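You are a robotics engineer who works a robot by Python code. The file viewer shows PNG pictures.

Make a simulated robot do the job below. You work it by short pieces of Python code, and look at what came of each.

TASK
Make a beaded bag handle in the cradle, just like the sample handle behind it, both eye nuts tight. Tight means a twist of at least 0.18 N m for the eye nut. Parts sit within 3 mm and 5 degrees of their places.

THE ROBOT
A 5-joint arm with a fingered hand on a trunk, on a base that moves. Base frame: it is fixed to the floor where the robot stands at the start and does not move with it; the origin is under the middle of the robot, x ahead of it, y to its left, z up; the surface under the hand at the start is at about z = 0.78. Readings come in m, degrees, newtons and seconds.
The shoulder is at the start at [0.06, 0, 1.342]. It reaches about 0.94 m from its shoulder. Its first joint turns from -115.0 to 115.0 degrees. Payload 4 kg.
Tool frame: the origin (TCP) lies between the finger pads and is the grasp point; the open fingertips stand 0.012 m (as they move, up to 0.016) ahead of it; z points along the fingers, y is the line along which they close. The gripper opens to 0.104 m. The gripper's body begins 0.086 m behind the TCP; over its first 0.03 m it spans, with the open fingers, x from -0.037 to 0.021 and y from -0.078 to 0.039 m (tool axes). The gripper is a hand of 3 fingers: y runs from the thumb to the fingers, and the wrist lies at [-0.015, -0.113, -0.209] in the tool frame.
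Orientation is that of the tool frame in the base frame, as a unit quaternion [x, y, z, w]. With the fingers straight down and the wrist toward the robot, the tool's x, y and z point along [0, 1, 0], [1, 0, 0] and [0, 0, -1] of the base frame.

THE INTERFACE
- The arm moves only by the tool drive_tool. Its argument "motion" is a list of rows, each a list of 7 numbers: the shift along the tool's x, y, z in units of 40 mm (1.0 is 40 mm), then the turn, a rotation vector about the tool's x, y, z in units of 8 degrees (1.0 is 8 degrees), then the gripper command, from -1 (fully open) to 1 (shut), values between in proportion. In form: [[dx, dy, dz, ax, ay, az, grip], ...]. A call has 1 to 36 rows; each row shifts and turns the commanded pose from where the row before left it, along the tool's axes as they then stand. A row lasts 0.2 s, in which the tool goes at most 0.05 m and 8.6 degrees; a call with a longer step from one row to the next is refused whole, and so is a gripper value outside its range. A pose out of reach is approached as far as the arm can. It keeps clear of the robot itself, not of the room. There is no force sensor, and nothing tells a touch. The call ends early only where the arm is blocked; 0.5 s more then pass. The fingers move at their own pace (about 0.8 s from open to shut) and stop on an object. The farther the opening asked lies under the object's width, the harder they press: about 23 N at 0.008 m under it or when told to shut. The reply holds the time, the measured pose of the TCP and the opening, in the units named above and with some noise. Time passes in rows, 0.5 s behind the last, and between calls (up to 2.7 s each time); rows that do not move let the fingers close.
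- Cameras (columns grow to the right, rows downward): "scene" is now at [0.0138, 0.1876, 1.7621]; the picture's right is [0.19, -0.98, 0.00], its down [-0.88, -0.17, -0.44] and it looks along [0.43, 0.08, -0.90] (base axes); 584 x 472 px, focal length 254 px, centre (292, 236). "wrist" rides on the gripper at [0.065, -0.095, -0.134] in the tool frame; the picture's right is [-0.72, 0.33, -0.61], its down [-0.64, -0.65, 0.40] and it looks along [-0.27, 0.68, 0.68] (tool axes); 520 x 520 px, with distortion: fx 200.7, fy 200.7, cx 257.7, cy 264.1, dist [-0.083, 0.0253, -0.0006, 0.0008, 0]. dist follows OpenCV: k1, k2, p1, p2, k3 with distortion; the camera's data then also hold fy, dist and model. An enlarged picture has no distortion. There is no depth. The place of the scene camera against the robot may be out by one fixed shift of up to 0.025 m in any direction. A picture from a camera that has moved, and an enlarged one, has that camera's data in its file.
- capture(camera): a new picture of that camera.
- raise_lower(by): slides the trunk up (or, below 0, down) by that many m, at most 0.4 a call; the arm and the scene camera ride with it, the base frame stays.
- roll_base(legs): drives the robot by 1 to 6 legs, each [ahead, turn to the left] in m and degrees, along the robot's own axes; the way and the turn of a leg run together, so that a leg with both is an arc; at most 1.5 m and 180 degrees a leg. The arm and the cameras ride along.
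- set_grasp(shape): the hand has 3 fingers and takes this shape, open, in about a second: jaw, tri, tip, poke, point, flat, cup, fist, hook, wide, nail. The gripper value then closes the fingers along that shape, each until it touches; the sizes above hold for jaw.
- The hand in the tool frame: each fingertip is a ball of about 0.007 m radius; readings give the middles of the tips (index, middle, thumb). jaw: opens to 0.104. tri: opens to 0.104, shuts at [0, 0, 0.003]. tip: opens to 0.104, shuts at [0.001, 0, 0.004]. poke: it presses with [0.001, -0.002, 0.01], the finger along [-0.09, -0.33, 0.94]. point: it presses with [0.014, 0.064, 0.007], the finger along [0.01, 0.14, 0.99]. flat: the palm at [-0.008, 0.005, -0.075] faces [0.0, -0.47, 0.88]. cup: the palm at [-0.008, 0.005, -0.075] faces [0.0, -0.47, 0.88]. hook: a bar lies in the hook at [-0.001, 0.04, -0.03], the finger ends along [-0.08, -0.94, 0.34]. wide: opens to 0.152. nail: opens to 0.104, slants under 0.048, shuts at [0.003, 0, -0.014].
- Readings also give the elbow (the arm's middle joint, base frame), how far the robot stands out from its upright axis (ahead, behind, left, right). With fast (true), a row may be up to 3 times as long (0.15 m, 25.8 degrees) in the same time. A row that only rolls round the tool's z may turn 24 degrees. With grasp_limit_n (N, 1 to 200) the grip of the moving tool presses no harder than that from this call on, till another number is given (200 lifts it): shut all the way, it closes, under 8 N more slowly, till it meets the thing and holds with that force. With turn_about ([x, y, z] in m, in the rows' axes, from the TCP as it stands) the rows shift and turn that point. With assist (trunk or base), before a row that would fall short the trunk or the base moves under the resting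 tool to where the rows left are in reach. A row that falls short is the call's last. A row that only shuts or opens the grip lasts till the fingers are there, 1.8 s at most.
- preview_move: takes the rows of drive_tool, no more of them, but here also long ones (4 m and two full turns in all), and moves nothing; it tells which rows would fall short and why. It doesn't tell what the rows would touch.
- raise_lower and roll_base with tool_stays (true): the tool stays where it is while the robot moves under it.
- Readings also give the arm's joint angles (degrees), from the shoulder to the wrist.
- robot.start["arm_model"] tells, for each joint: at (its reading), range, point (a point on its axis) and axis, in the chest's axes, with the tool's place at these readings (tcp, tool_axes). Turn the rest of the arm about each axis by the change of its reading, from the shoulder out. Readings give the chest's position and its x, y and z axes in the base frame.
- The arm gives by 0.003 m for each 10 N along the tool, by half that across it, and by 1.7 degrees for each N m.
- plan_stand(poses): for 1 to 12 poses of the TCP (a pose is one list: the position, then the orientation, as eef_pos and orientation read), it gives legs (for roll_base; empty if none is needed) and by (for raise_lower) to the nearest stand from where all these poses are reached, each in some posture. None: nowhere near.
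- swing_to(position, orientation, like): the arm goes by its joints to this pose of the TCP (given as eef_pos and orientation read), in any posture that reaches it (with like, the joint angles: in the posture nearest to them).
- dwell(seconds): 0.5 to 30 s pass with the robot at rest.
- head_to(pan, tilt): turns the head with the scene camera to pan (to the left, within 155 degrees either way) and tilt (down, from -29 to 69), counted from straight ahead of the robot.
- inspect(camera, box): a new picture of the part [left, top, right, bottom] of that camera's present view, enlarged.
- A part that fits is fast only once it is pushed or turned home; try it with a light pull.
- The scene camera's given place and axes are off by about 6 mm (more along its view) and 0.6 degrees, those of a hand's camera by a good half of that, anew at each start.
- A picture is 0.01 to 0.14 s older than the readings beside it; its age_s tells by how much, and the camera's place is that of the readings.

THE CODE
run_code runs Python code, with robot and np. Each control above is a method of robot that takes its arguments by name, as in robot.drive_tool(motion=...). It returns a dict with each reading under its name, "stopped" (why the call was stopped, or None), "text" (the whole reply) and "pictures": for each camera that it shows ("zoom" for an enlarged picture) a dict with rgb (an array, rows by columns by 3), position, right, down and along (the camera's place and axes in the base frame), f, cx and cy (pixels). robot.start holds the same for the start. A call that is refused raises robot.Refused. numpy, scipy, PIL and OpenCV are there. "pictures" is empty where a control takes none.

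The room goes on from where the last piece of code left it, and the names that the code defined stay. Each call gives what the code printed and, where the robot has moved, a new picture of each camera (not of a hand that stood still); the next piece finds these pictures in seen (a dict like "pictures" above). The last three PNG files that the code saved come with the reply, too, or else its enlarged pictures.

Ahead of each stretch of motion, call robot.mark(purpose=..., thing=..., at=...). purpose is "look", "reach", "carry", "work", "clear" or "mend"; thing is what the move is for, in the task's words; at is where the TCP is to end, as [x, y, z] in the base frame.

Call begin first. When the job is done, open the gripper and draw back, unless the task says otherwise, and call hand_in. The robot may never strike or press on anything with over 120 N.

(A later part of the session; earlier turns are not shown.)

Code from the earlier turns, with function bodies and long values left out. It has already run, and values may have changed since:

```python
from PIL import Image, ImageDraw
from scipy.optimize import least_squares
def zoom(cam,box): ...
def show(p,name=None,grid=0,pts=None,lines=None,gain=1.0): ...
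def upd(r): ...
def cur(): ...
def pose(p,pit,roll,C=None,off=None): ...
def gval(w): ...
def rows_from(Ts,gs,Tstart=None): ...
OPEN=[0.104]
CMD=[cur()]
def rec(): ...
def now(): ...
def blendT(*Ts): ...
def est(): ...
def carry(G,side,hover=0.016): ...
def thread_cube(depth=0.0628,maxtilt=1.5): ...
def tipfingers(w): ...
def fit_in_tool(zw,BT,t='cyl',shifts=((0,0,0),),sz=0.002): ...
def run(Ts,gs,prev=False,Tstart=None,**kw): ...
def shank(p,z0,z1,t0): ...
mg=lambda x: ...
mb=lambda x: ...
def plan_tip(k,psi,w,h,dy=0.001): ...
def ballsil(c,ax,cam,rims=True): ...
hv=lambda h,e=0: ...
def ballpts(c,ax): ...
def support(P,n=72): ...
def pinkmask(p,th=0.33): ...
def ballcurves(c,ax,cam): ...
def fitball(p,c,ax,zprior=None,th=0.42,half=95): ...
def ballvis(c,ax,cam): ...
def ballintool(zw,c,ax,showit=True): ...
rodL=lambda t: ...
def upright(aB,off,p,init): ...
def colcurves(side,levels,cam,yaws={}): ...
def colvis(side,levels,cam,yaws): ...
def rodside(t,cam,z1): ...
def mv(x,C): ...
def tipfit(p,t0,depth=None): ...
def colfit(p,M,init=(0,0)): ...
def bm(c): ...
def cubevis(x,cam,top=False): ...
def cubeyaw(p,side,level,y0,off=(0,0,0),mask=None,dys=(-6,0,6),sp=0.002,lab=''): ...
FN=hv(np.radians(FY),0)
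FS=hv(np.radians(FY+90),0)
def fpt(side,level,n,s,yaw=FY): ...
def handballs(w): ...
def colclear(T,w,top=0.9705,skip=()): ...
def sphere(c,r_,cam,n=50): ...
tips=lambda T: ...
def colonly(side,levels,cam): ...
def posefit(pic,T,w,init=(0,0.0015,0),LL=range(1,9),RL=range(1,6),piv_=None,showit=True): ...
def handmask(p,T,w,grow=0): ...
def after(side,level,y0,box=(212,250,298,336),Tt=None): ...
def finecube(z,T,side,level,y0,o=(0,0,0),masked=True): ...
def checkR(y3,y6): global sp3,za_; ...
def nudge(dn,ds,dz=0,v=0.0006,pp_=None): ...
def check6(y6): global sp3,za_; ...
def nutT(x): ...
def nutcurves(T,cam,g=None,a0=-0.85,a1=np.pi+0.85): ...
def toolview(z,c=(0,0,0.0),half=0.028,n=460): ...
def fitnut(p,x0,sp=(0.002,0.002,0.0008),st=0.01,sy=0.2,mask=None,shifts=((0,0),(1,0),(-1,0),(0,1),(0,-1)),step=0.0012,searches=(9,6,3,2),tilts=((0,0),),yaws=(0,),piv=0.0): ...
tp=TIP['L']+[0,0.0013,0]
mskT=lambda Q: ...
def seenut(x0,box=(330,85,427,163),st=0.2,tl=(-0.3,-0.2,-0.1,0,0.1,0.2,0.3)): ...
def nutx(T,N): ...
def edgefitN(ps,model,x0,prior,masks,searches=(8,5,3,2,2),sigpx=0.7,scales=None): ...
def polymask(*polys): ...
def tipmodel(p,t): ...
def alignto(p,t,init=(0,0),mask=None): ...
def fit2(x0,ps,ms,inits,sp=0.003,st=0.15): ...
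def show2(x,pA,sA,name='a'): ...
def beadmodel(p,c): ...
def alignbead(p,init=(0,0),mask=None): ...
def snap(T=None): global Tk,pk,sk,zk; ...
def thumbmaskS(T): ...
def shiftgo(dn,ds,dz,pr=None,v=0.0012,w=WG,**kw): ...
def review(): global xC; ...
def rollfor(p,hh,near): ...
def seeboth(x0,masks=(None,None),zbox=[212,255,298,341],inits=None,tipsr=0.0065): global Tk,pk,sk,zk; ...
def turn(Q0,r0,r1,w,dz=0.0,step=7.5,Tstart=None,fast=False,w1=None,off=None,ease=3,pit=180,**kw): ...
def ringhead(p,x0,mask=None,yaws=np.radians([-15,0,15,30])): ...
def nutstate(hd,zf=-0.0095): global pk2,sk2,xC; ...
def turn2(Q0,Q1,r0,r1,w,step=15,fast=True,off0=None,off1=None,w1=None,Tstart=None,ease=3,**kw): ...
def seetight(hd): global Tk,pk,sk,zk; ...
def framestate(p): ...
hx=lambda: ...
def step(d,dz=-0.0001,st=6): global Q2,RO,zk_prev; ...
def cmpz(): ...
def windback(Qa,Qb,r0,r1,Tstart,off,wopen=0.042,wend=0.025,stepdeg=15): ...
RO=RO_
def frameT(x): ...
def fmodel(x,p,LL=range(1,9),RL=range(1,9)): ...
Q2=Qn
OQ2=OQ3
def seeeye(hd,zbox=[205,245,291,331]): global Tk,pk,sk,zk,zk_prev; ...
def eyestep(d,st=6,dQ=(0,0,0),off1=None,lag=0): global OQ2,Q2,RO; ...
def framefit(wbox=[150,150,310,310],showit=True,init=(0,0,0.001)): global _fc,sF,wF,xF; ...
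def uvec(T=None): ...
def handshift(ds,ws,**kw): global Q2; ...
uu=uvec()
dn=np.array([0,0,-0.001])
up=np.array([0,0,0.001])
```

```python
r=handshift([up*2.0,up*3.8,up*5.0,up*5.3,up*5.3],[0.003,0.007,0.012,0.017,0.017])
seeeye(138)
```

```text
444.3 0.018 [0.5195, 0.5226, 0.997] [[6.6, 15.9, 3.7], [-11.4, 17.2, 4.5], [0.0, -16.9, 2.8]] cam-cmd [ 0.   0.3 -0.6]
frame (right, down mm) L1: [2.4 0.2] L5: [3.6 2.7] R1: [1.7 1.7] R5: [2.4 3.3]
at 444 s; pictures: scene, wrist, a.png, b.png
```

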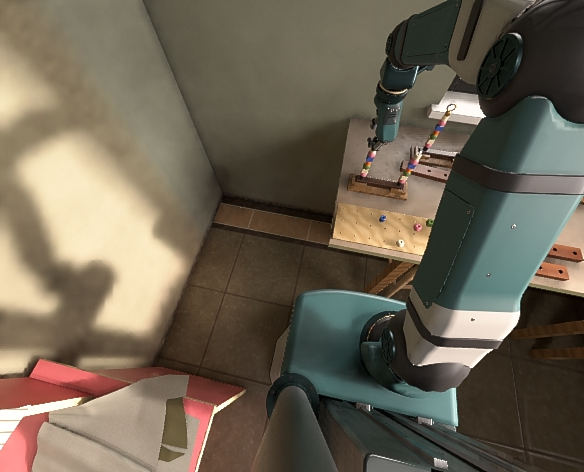

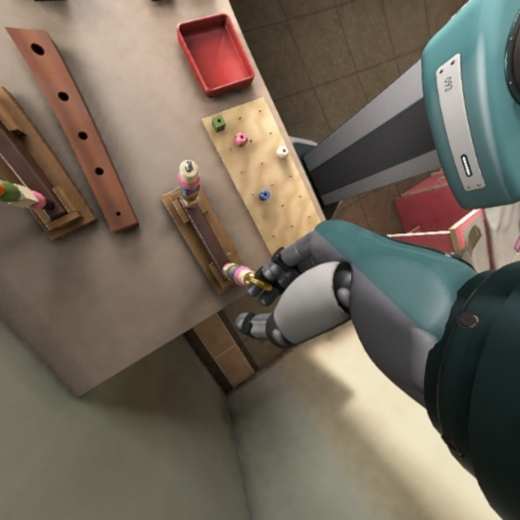

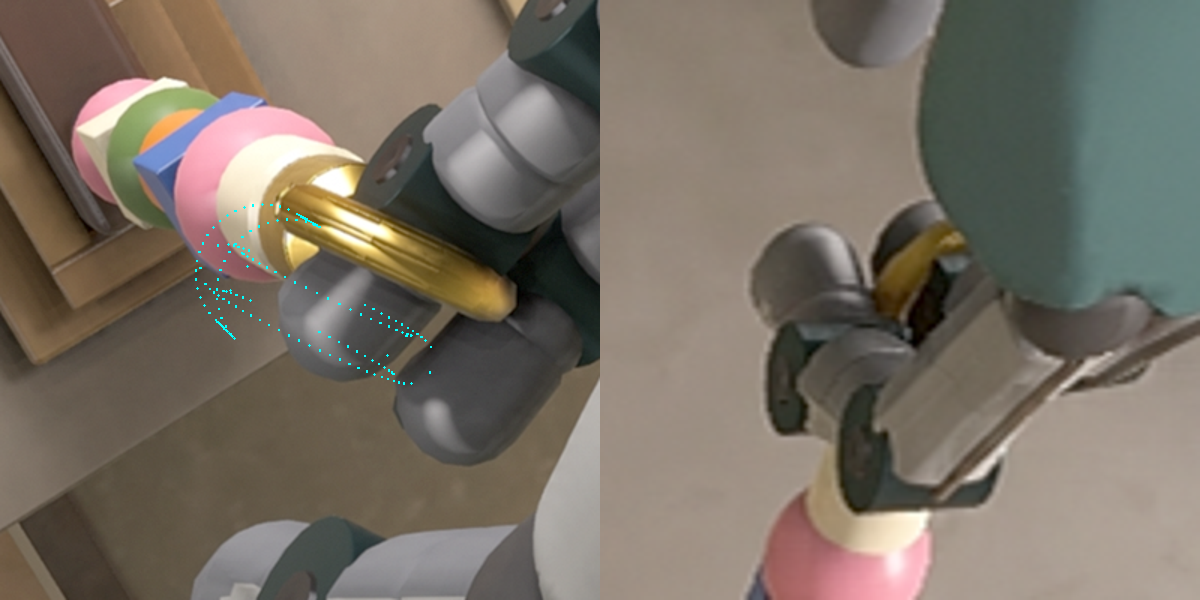

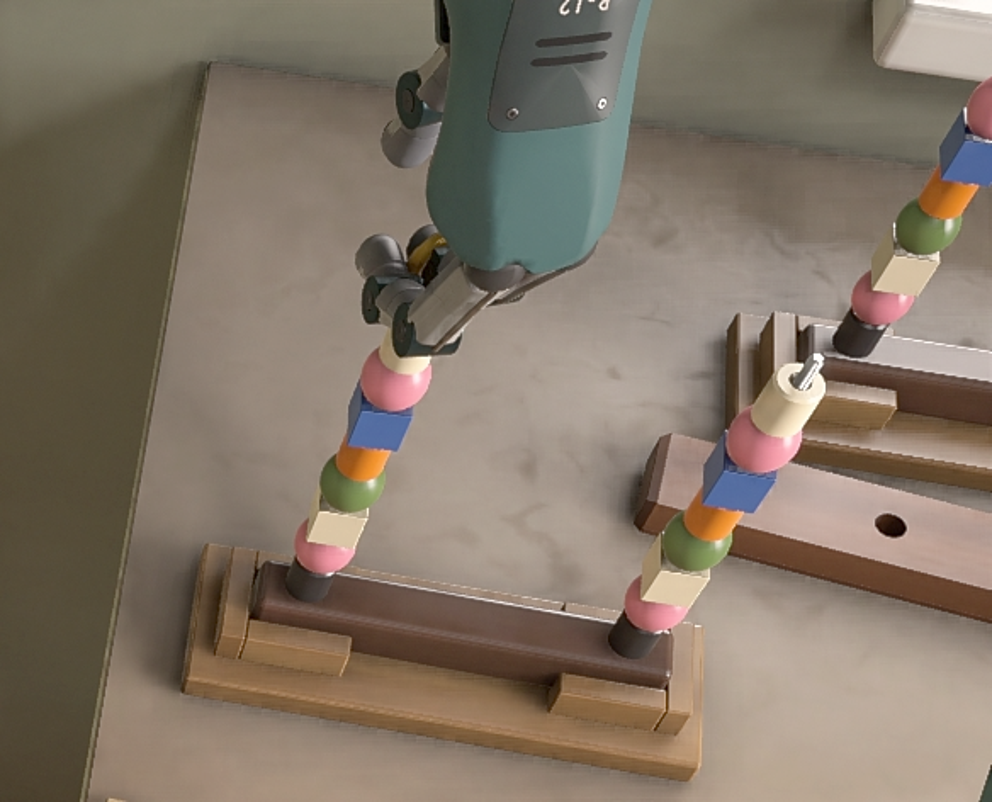

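```python
Tk=est();RN=np.r_[tp[:2],0.9835];rc_=RN+uu*0.0092+[0,0,0.0015]
OQ3=(np.linalg.inv(Tk)@np.r_[rc_,1])[:3];print('ring centre in tool',OQ3.round(4))
Qa=(CMD[0]@np.r_[OQ3,1])[:3];Qn=RN+[0,0,0.0002]
RO_=least_squares(lambda v:[np.degrees(np.arctan2(*pose(Qn,180,v[0],off=OQ3)[0][[1,0],0]))-12],[95]).x[0];print(RO_,Qa,Qn)
robot.mark(purpose='mend',thing='eye nut',at=[float(v) for v in pose(Qn,180,RO_,off=OQ3)[0][:3,3]])
n=17;tt=np.arange(1,n+1)/n;sm=lambda x:(lambda y:y*y*(3-2*y))(np.clip(x,0,1))
out=[pose(Qa+(Qn-Qa)*sm(t_/0.35),180,RO+(RO_-RO)*sm((t_-0.1)/0.9),off=OQ3) for t_ in tt];assert all(o[2] for o in out);Ts=[o[0] for o in out]
rows=rows_from(Ts,[gval(0.017)]*n,CMD[0]);print(np.abs(rows).max(0));assert robot.preview_move(motion=rows)['text'].startswith('every')
r=upd(robot.drive_tool(motion=rows));CMD[0]=Ts[-1];Q2=Qn;OQ2=OQ3;RO=RO_;Tk=rec();print(r['t'],r['opening'],r['eef_pos'],r['joint angles'],r['fingertips'],((Tk[:3,3]-Ts[-1][:3,3])*1e3).round(1))
seeeye(hx())
```

```text
ring centre in tool [ 0.0074  0.0206 -0.0016]
98.17654727062023 [0.5089 0.5055 0.985 ] [0.5167 0.5112 0.9837]
[0.0488 0.0382 0.0387 0.0009 0.4975 0.6601 0.6731]
448.1 0.0185 [0.5064, 0.5273, 0.9948] [-6.0, 26.6, 0.0, 93.5, 0.0, 59.9, 98.3] [[0.0066, 0.0159, 0.0037], [-0.0111, 0.0162, 0.0046], [0.0006, -0.0159, 0.0039]] [ 1.3  0.8 -0.1]
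frame (right, down mm) L1: [ 2.  -0.4] L5: [ 2.7 -1.2] R1: [ 1.7 -0.4] R5: [ 1.3 -1.2]
at 448 s; pictures: scene, wrist, a.png, b.png
```

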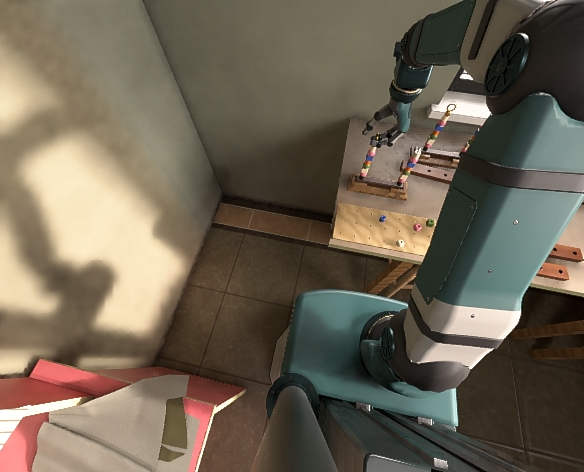

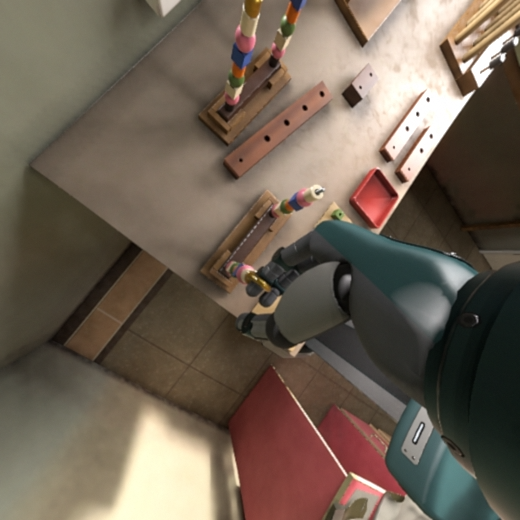

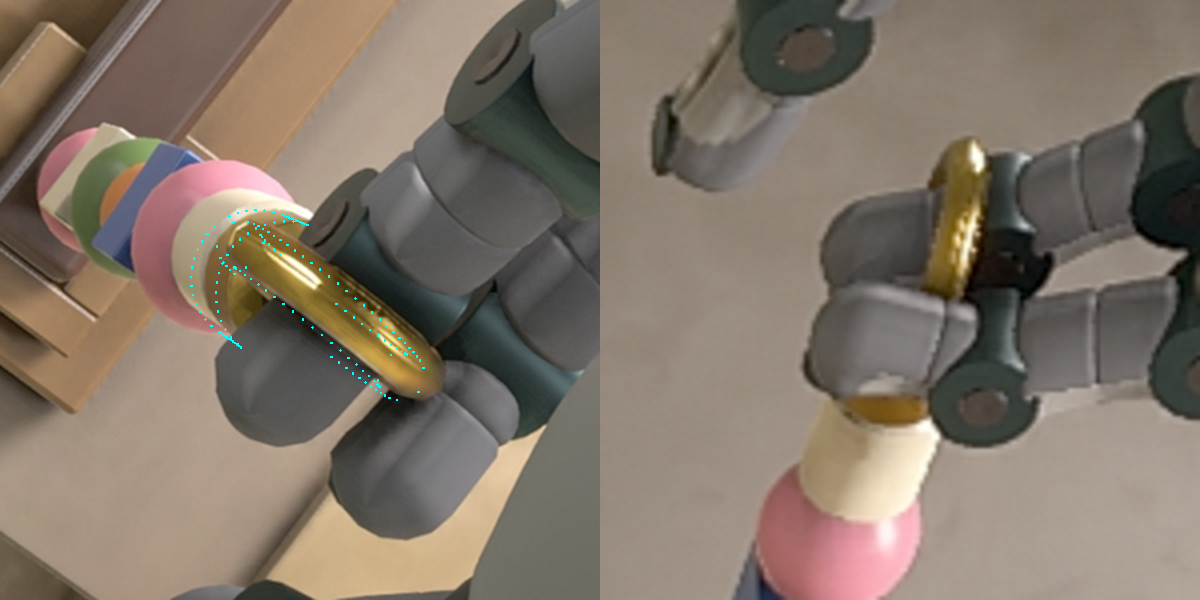

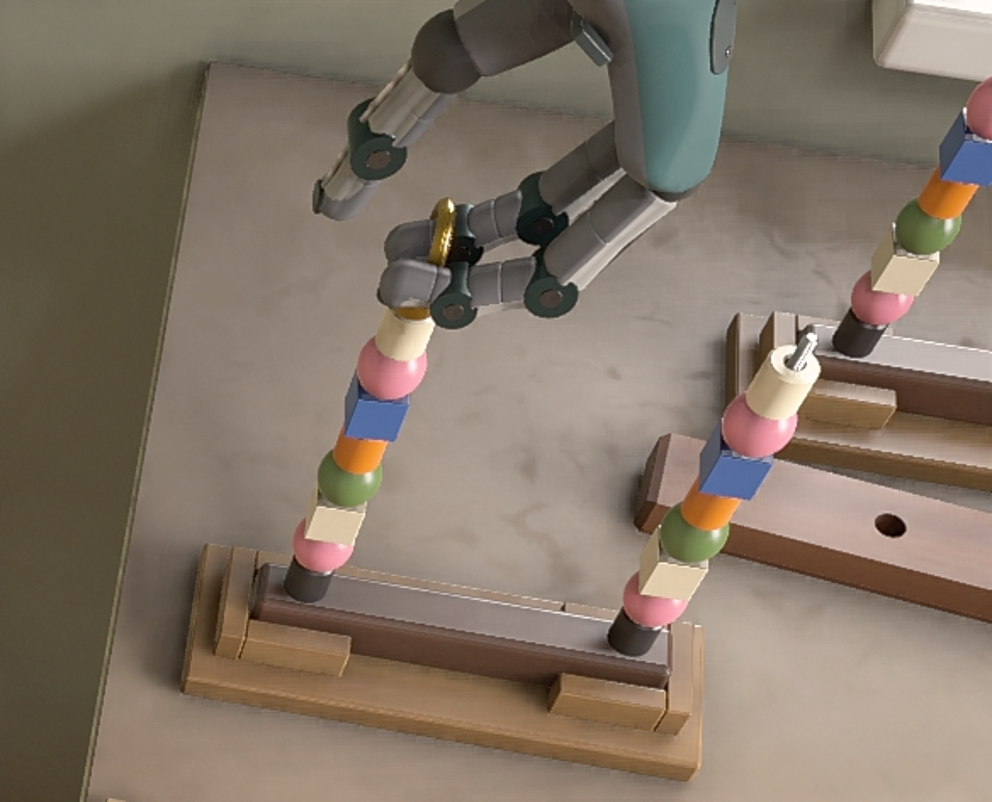

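```python
uu=uvec();print(uu,uu@FS)
robot.mark(purpose='clear',thing='eye nut',at=[float(v) for v in CMD[0][:3,3]+uu*0.009])
dv=uu*0.009-up*1.5-FN*0.001
r=handshift([dv*a for a in(0.15,0.4,0.65,0.87,1)],[0.017]*5)
seeeye(hx())
```

```text
[ 0.208  -0.9781  0.    ] -0.9993310408969633
449.8 0.0167 [0.5078, 0.5205, 0.9944] [[5.4, 11.2, 3.1], [-11.1, 16.2, 4.6], [0.6, -15.9, 3.9]] cam-cmd [1.  1.4 1.1]
frame (right, down mm) L1: [ 3.5 -2.3] L5: [ 5.  -0.9] R1: [2.3 0.1] R5: [4.  0.1]
at 450 s; pictures: scene, wrist, a.png, b.png
```

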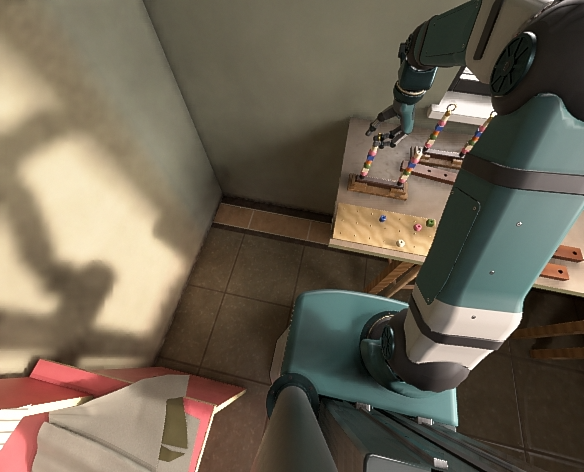

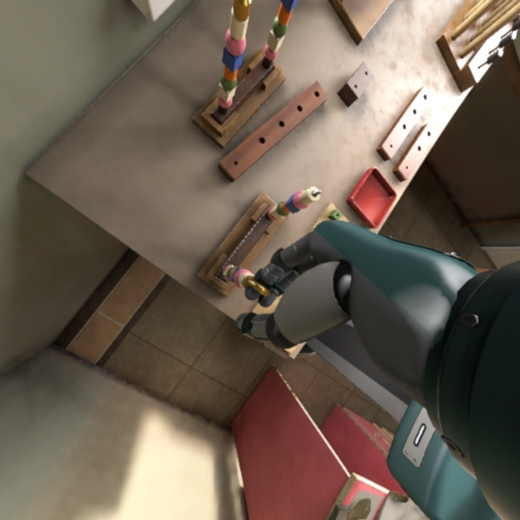

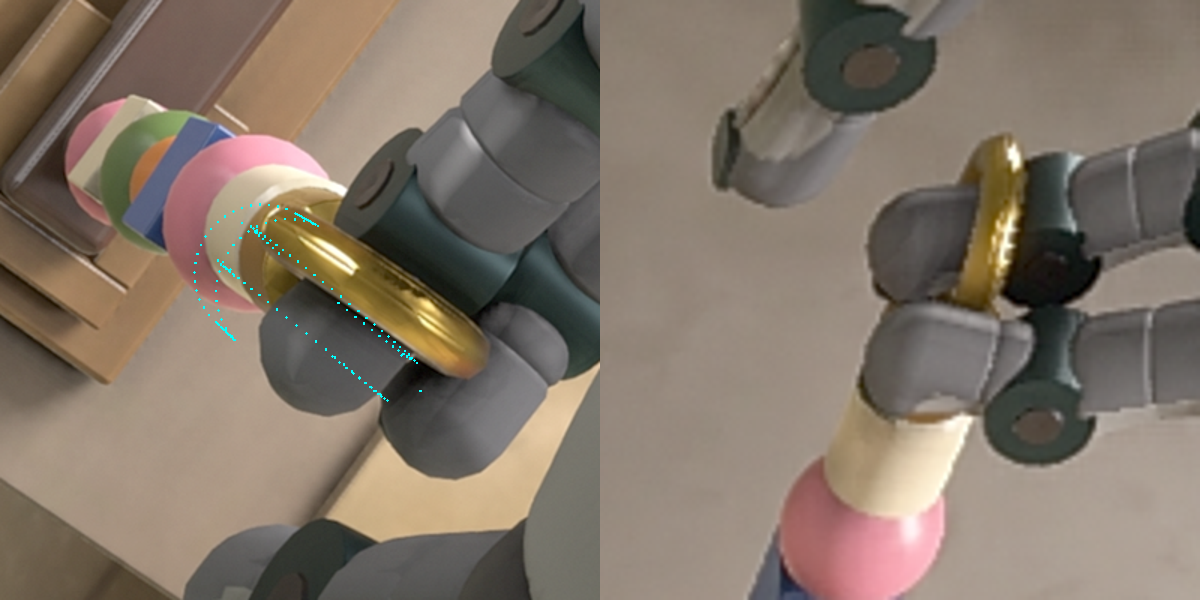

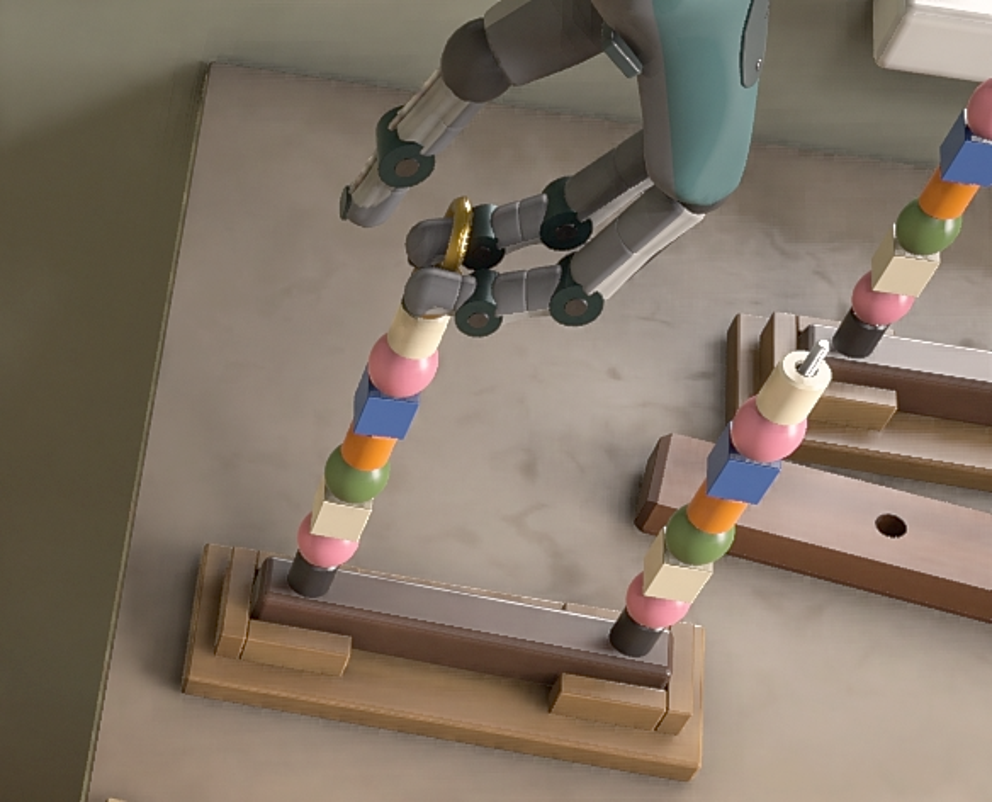

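```python
dv=uu*0.006-up*3
r=handshift([dv*a for a in(0.15,0.4,0.65,0.87,1)],[0.017]*5)
seeeye(hx())
```

```text
451.3 0.0162 [0.5076, 0.5163, 0.994] [[5.6, 9.5, 3.3], [-10.1, 14.7, 4.7], [0.6, -15.9, 3.9]] cam-cmd [0.1 3.  5.1]
frame (right, down mm) L1: [ 3.3 -1.9] L5: [4.9 1.1] R1: [ 2.9 -0.1] R5: [4.1 1.1]
at 451 s; pictures: scene, wrist, a.png, b.png
```

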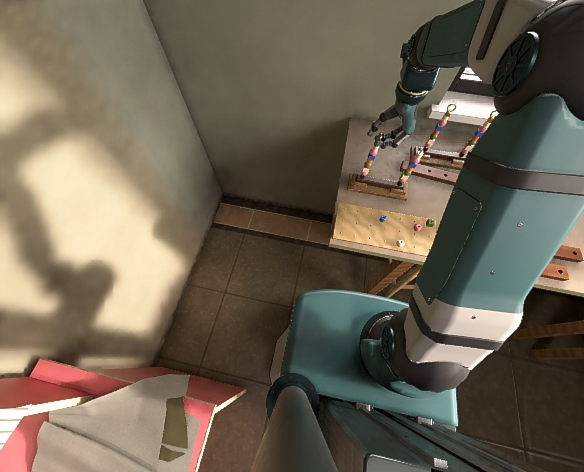

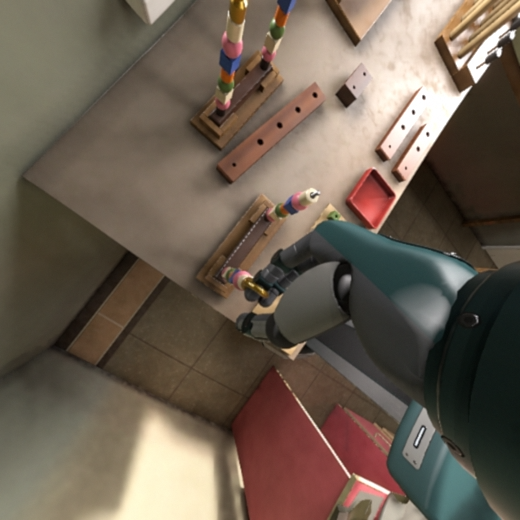

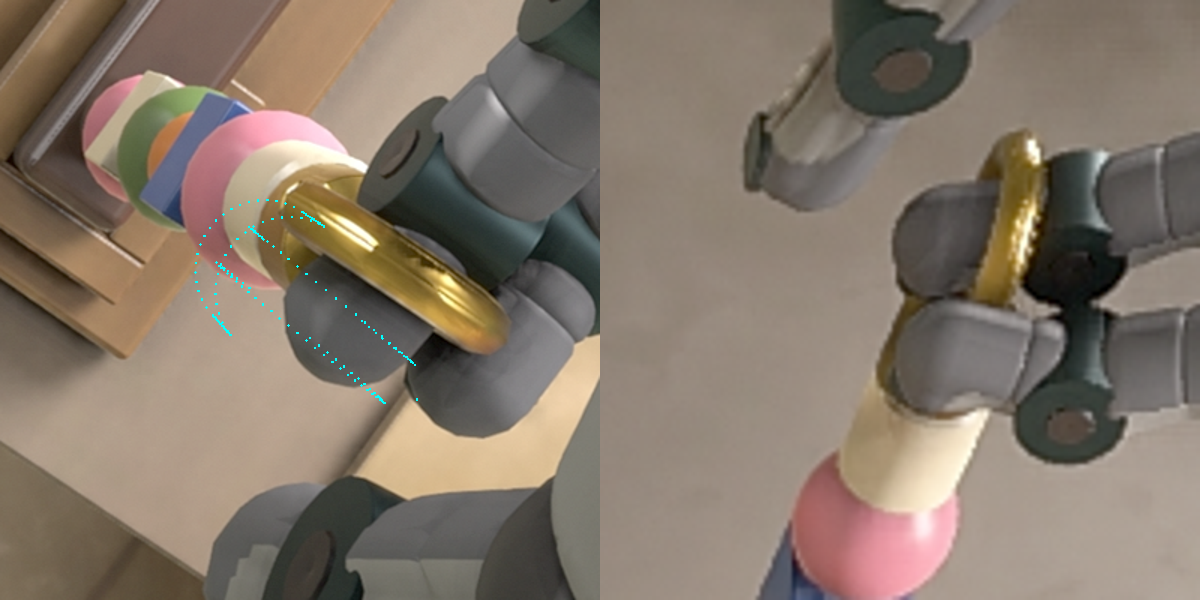

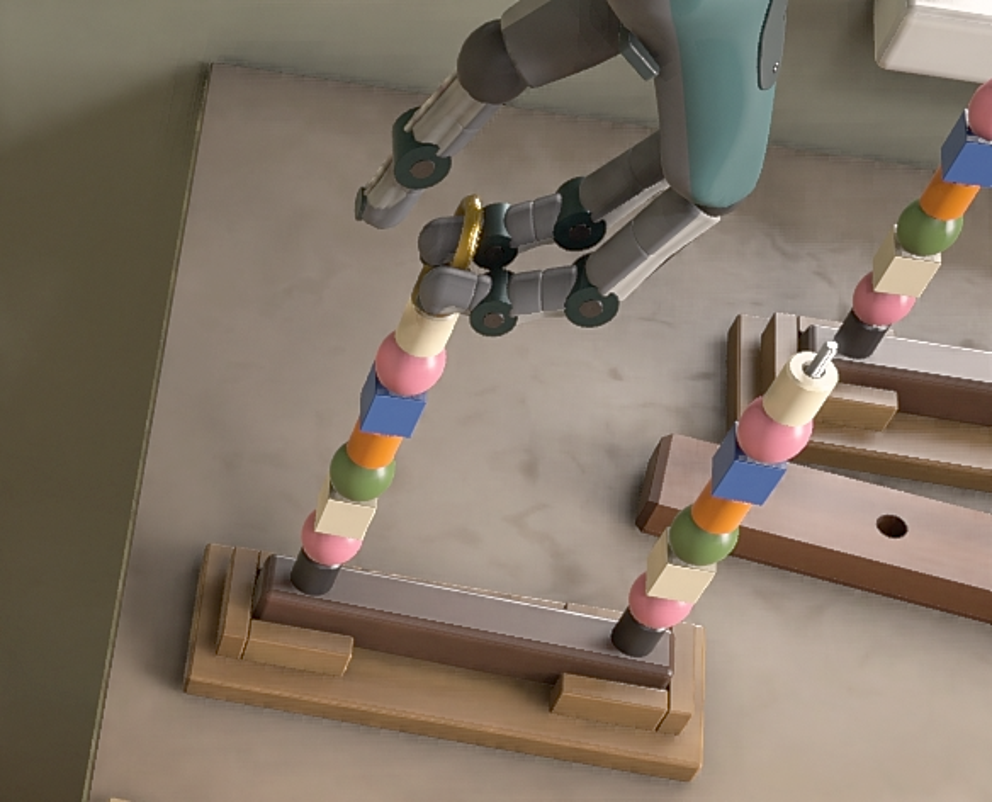

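```python
robot.mark(purpose='mend',thing='eye nut',at=[float(v) for v in CMD[0][:3,3]-uu*0.003+up*8])
ds=[-uu*0.002+up*1,-uu*0.005+up*3,-uu*0.008+up*5,-uu*0.010+up*7,-uu*0.010+up*8,-uu*0.009+up*8,-uu*0.007+up*8,-uu*0.005+up*8,-uu*0.003+up*8]
r=handshift(ds,[0.017]*len(ds))
seeeye(hx())
```

```text
453.6 0.0167 [0.5077, 0.5172, 1.0024] [[6.1, 16.6, 4.9], [-10.6, 14.4, 3.9], [0.4, -17.6, 2.2]] cam-cmd [0.8 2.  5. ]
frame (right, down mm) L1: [ 4.1 -3.5] L5: [-1.6 -2.8] R1: [1.4 1.6] R5: [ 5.2 -0.1]
at 454 s; pictures: scene, wrist, a.png, b.png
```

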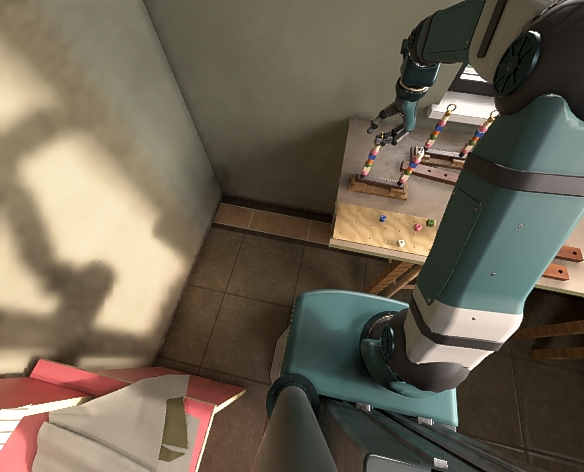

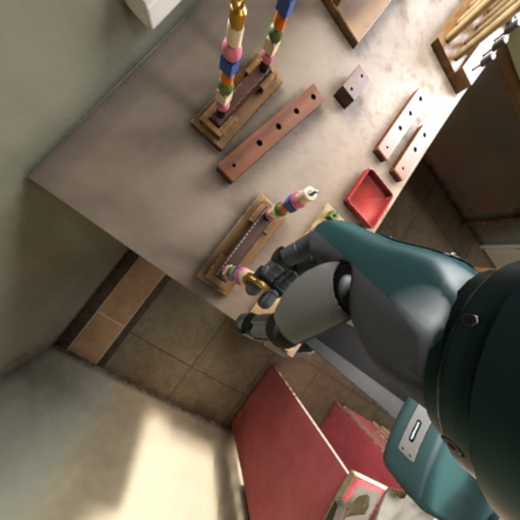

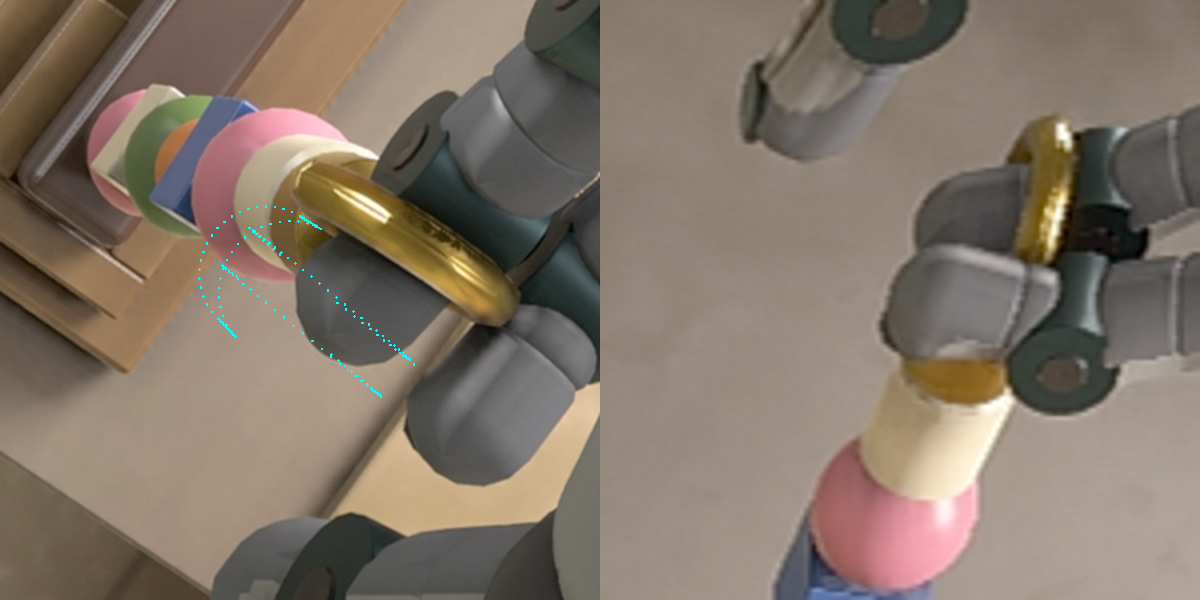

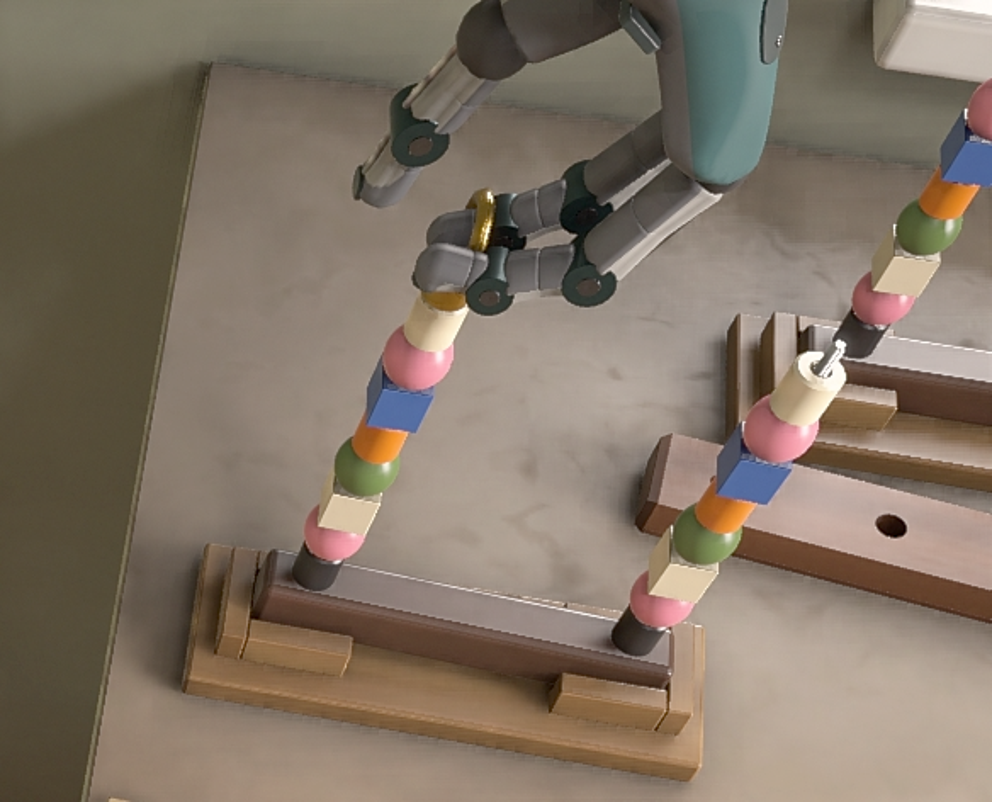

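```python
def sync():
    global Q2
    Tn=blendT(now(),now());e=cur();e[:3,3]+=[0.0005,0.0,0.0008];Tn=blendT(Tn,e);Q2=(Tn@np.r_[OQ2,1])[:3];CMD[0]=pose(Q2,180,RO,off=OQ2)[0];rec();print('Q2 - natural n,s,z',((Q2-RN)@np.c_[FN,FS,[0,0,1]]*1e3).round(1))
sync()
robot.mark(purpose='clear',thing='eye nut',at=[float(v) for v in CMD[0][:3,3]+uu*0.007-up*2])
dv=uu*0.007-up*2
r=handshift([dv*a for a in(0.15,0.4,0.65,0.87,1)],[0.017]*5)
seeeye(hx())
```

```text
Q2 - natural n,s,z [ -0.3 -10.1   8.7]
455.1 0.0176 [0.5088, 0.511, 1.0005] [[5.4, 12.4, 3.1], [-10.7, 17.9, 5.8], [0.4, -17.6, 2.2]] cam-cmd [0.3 0.8 0. ]
frame (right, down mm) L1: [ 4.1 -3. ] L5: [3.7 3.1] R1: [1.6 2. ] R5: [3.9 3.3]
at 455 s; pictures: scene, wrist, a.png, b.png
```

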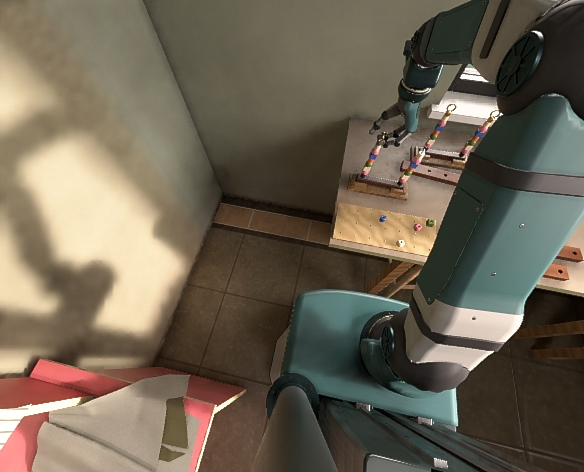

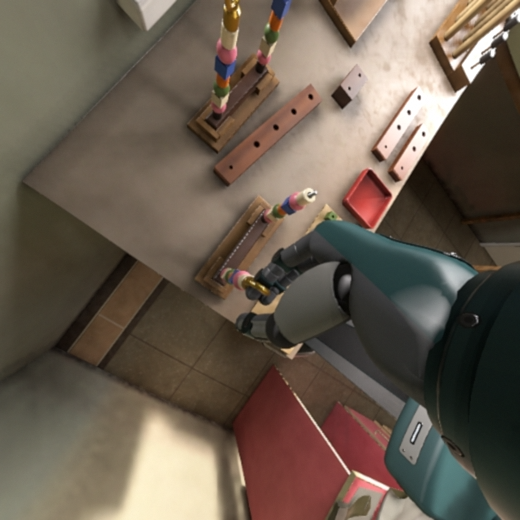

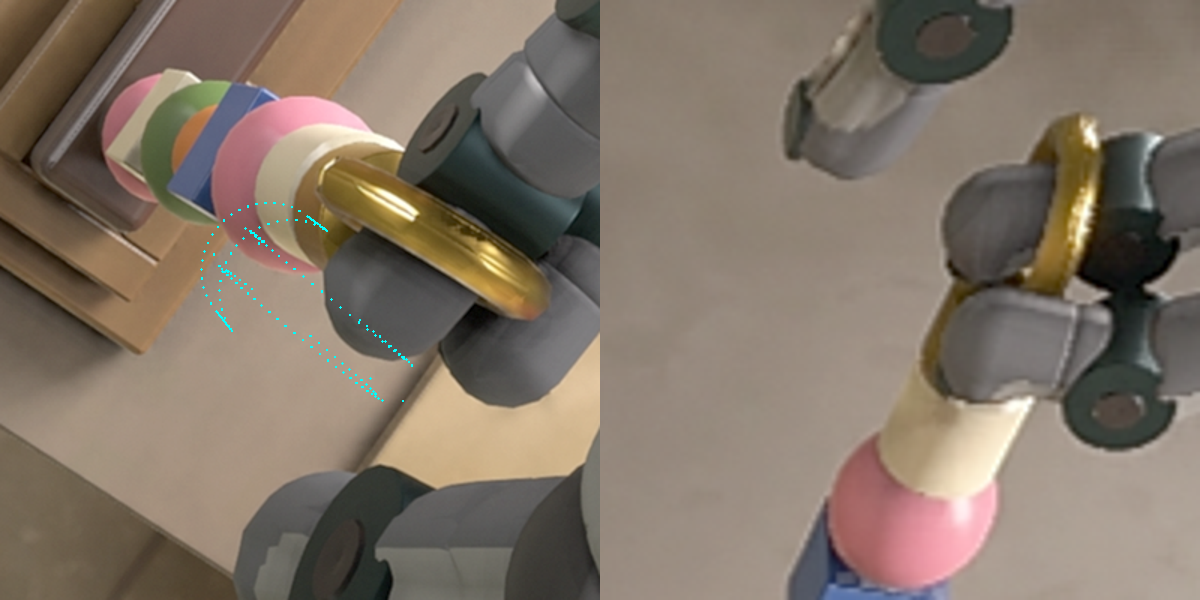

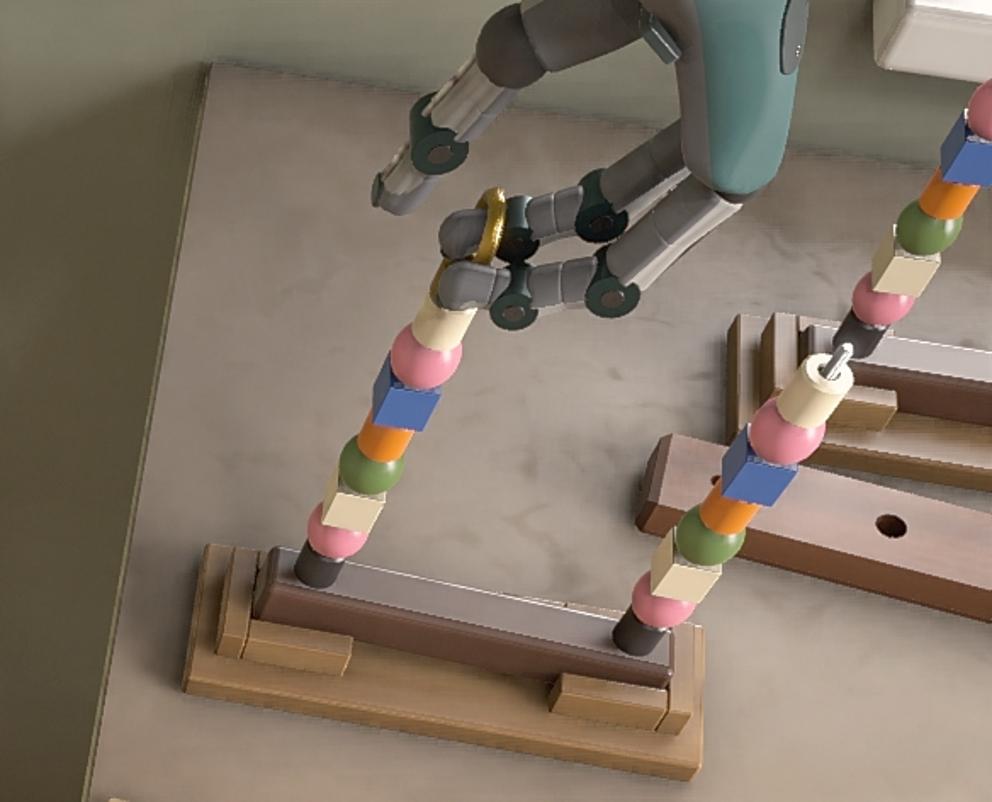

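```python
za=zoom('scene',[372,125,392,143]);zb=zoom('wrist',[236,265,286,315]);print(za['rgb'].shape,zb['rgb'].shape)
def upsc(a,k): return np.array(Image.fromarray(a).resize((int(a.shape[1]*k),int(a.shape[0]*k)),Image.LANCZOS))
show(upsc(za['rgb'],1.8),'a',gain=1.7);show(upsc(zb['rgb'],1.8),'b',gain=1.7)
print(robot.start['text'][:3000] if 'text' in robot.start else robot.start.keys())
```

```text
(472, 584, 3) (520, 520, 3)
t: 0.0
eef_pos: [0.3689, 0.2466, 1.0223]
orientation: [0.45, 0.858, 0.228, 0.096]
opening: 0.1037
shape: jaw
fingertips: [[0.006, 0.0581, 0.003], [-0.0115, 0.0587, 0.0043], [0.0002, -0.0587, 0.0024]]
joint angles: [-36.3, 58.3, 0.0, 146.5, 0.0, -90.4, 2.5]
elbow: [0.3114, 0.1812, 1.488]
trunk travel left (down, up): [-0.855, 0.135]
robot x, y, heading: [0.0017, -0.0004, -0.1]
stands out: [0.431, 0.286, 0.326, 0.326]
chest position: [0.0008, -0.0009, 1.3418]
chest axes: [[1.0, 0.0, 0.0], [0.0, 1.0, -0.0002], [0.0, 0.0002, 1.0]]
head pan, tilt: [11.1, 64.2]
at 455 s; pictures: a.png, b.png
```

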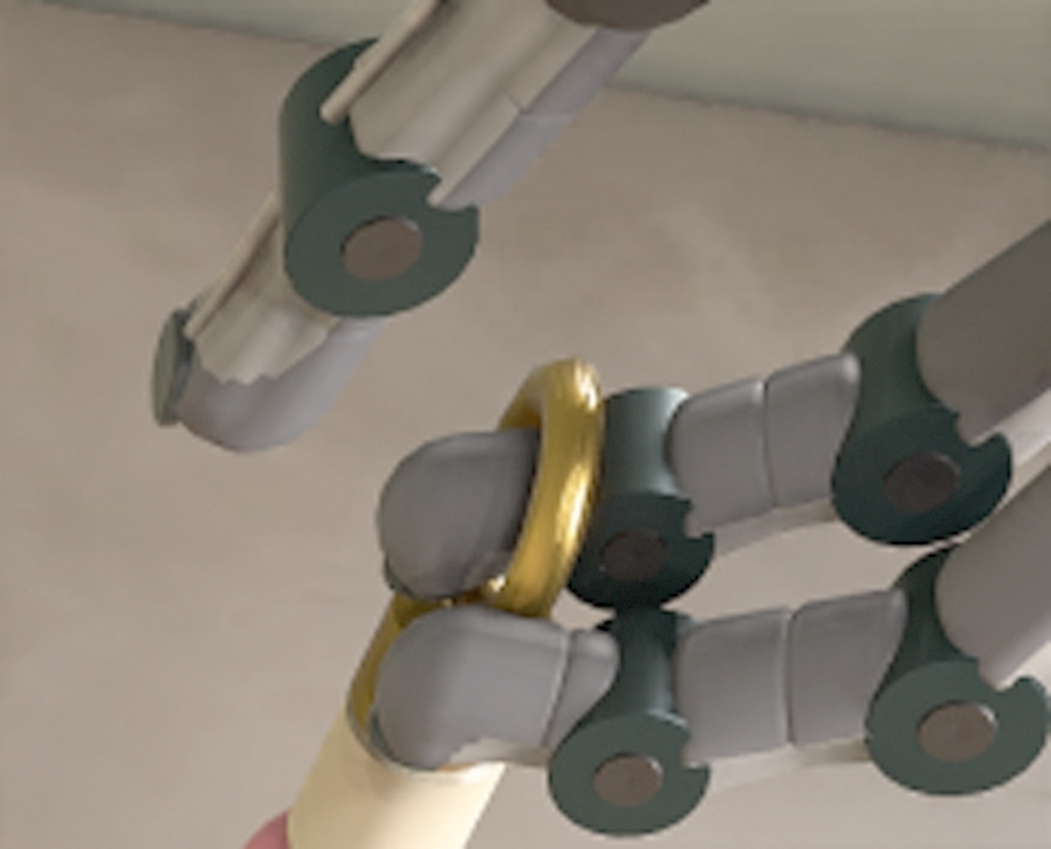

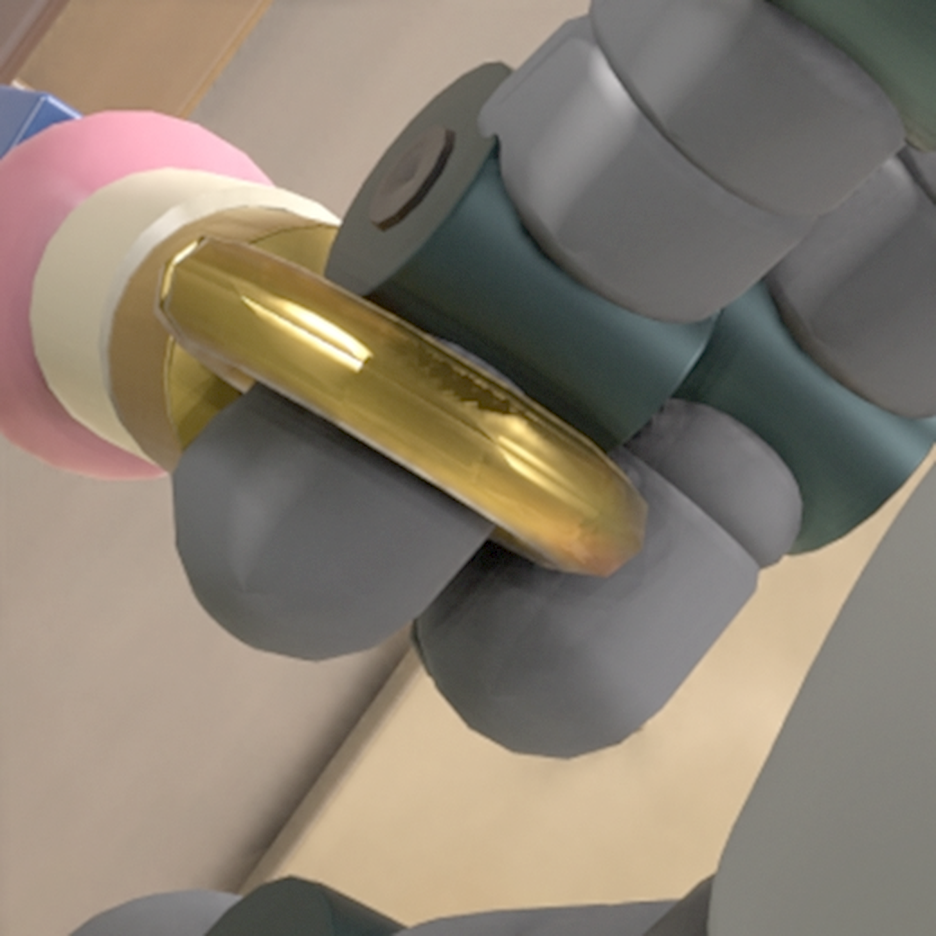

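```python
sync()
OQ3=np.array([0.0066,0.0202,-0.0013]);Qa=(CMD[0]@np.r_[OQ3,1])[:3];Qb=RN-0.0016*FS-0.0005*FN-up*0.7
robot.mark(purpose='mend',thing='eye nut',at=[float(v) for v in pose(Qb,180,RO,off=OQ3)[0][:3,3]])
Q2=Qa;OQ2=OQ3
r=handshift([(Qb-Qa)*a for a in(0.08,0.25,0.45,0.65,0.82,0.95,1)],[0.017]*7)
seeeye(hx()+10)
```

```text
Q2 - natural n,s,z [ -0.5 -16.4   6.7]
456.9 0.0176 [0.5063, 0.5245, 0.9939] [[6.8, 14.6, 4.0], [-11.6, 16.1, 4.4], [-0.2, -16.2, 3.3]] cam-cmd [ 1.4  0.2 -0.3]
frame (right, down mm) L1: [ 2.  -0.5] L5: [ 2.5 -0.8] R1: [ 1.6 -0.1] R5: [ 1.2 -0.5]
at 457 s; pictures: scene, wrist, a.png, b.png
```

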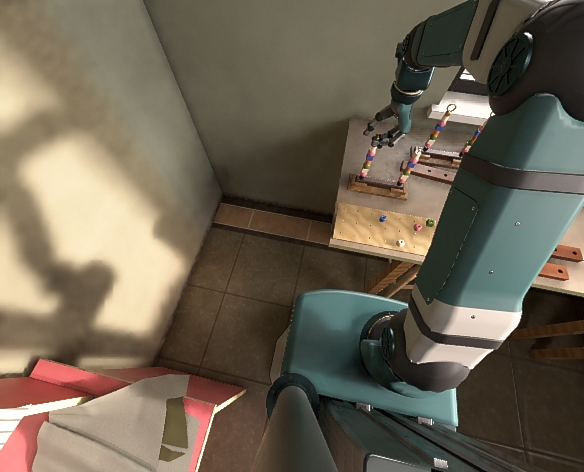

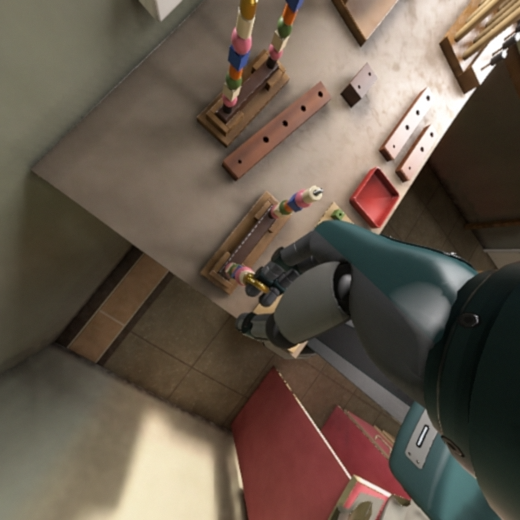

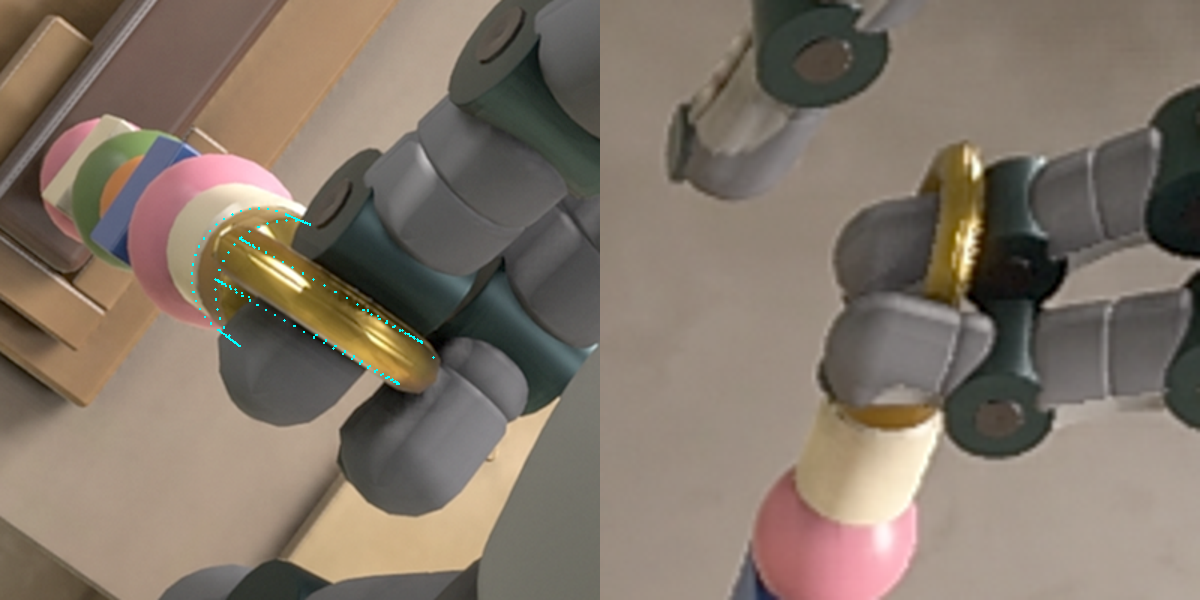

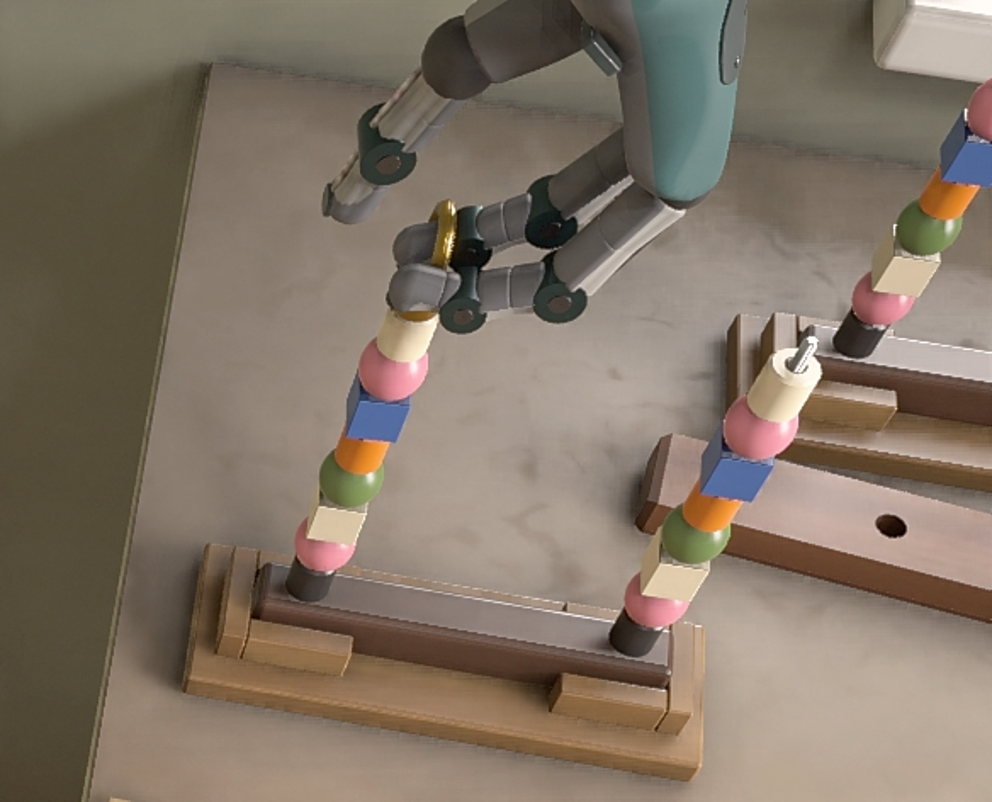

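```python
Qn=RN-0.001*FS-0.0025*FN-up*0.8
robot.mark(purpose='work',thing='eye nut',at=[float(v) for v in pose(Qn,180,170.5,off=OQ2)[0][:3,3]])
r=turn2(Q2,Qn,RO,170.5,0.017,step=6,fast=False,off0=OQ2);RO=170.5;Q2=Qn
seeeye(hx()+12)
```

```text
t 460.4 15 rows; open 0.0176 roll 171.2 tips [[6.2, 17.1, 4.6], [-11.6, 16.1, 4.4], [0.2, -17.3, 2.6]] cam-cmd [-1.3  0.7  0.6]
frame (right, down mm) L1: [2.  0.2] L5: [2.1 1.3] R1: [1.6 0.4] R5: [1.1 1.1]
at 460 s; pictures: scene, wrist, a.png, b.png
```

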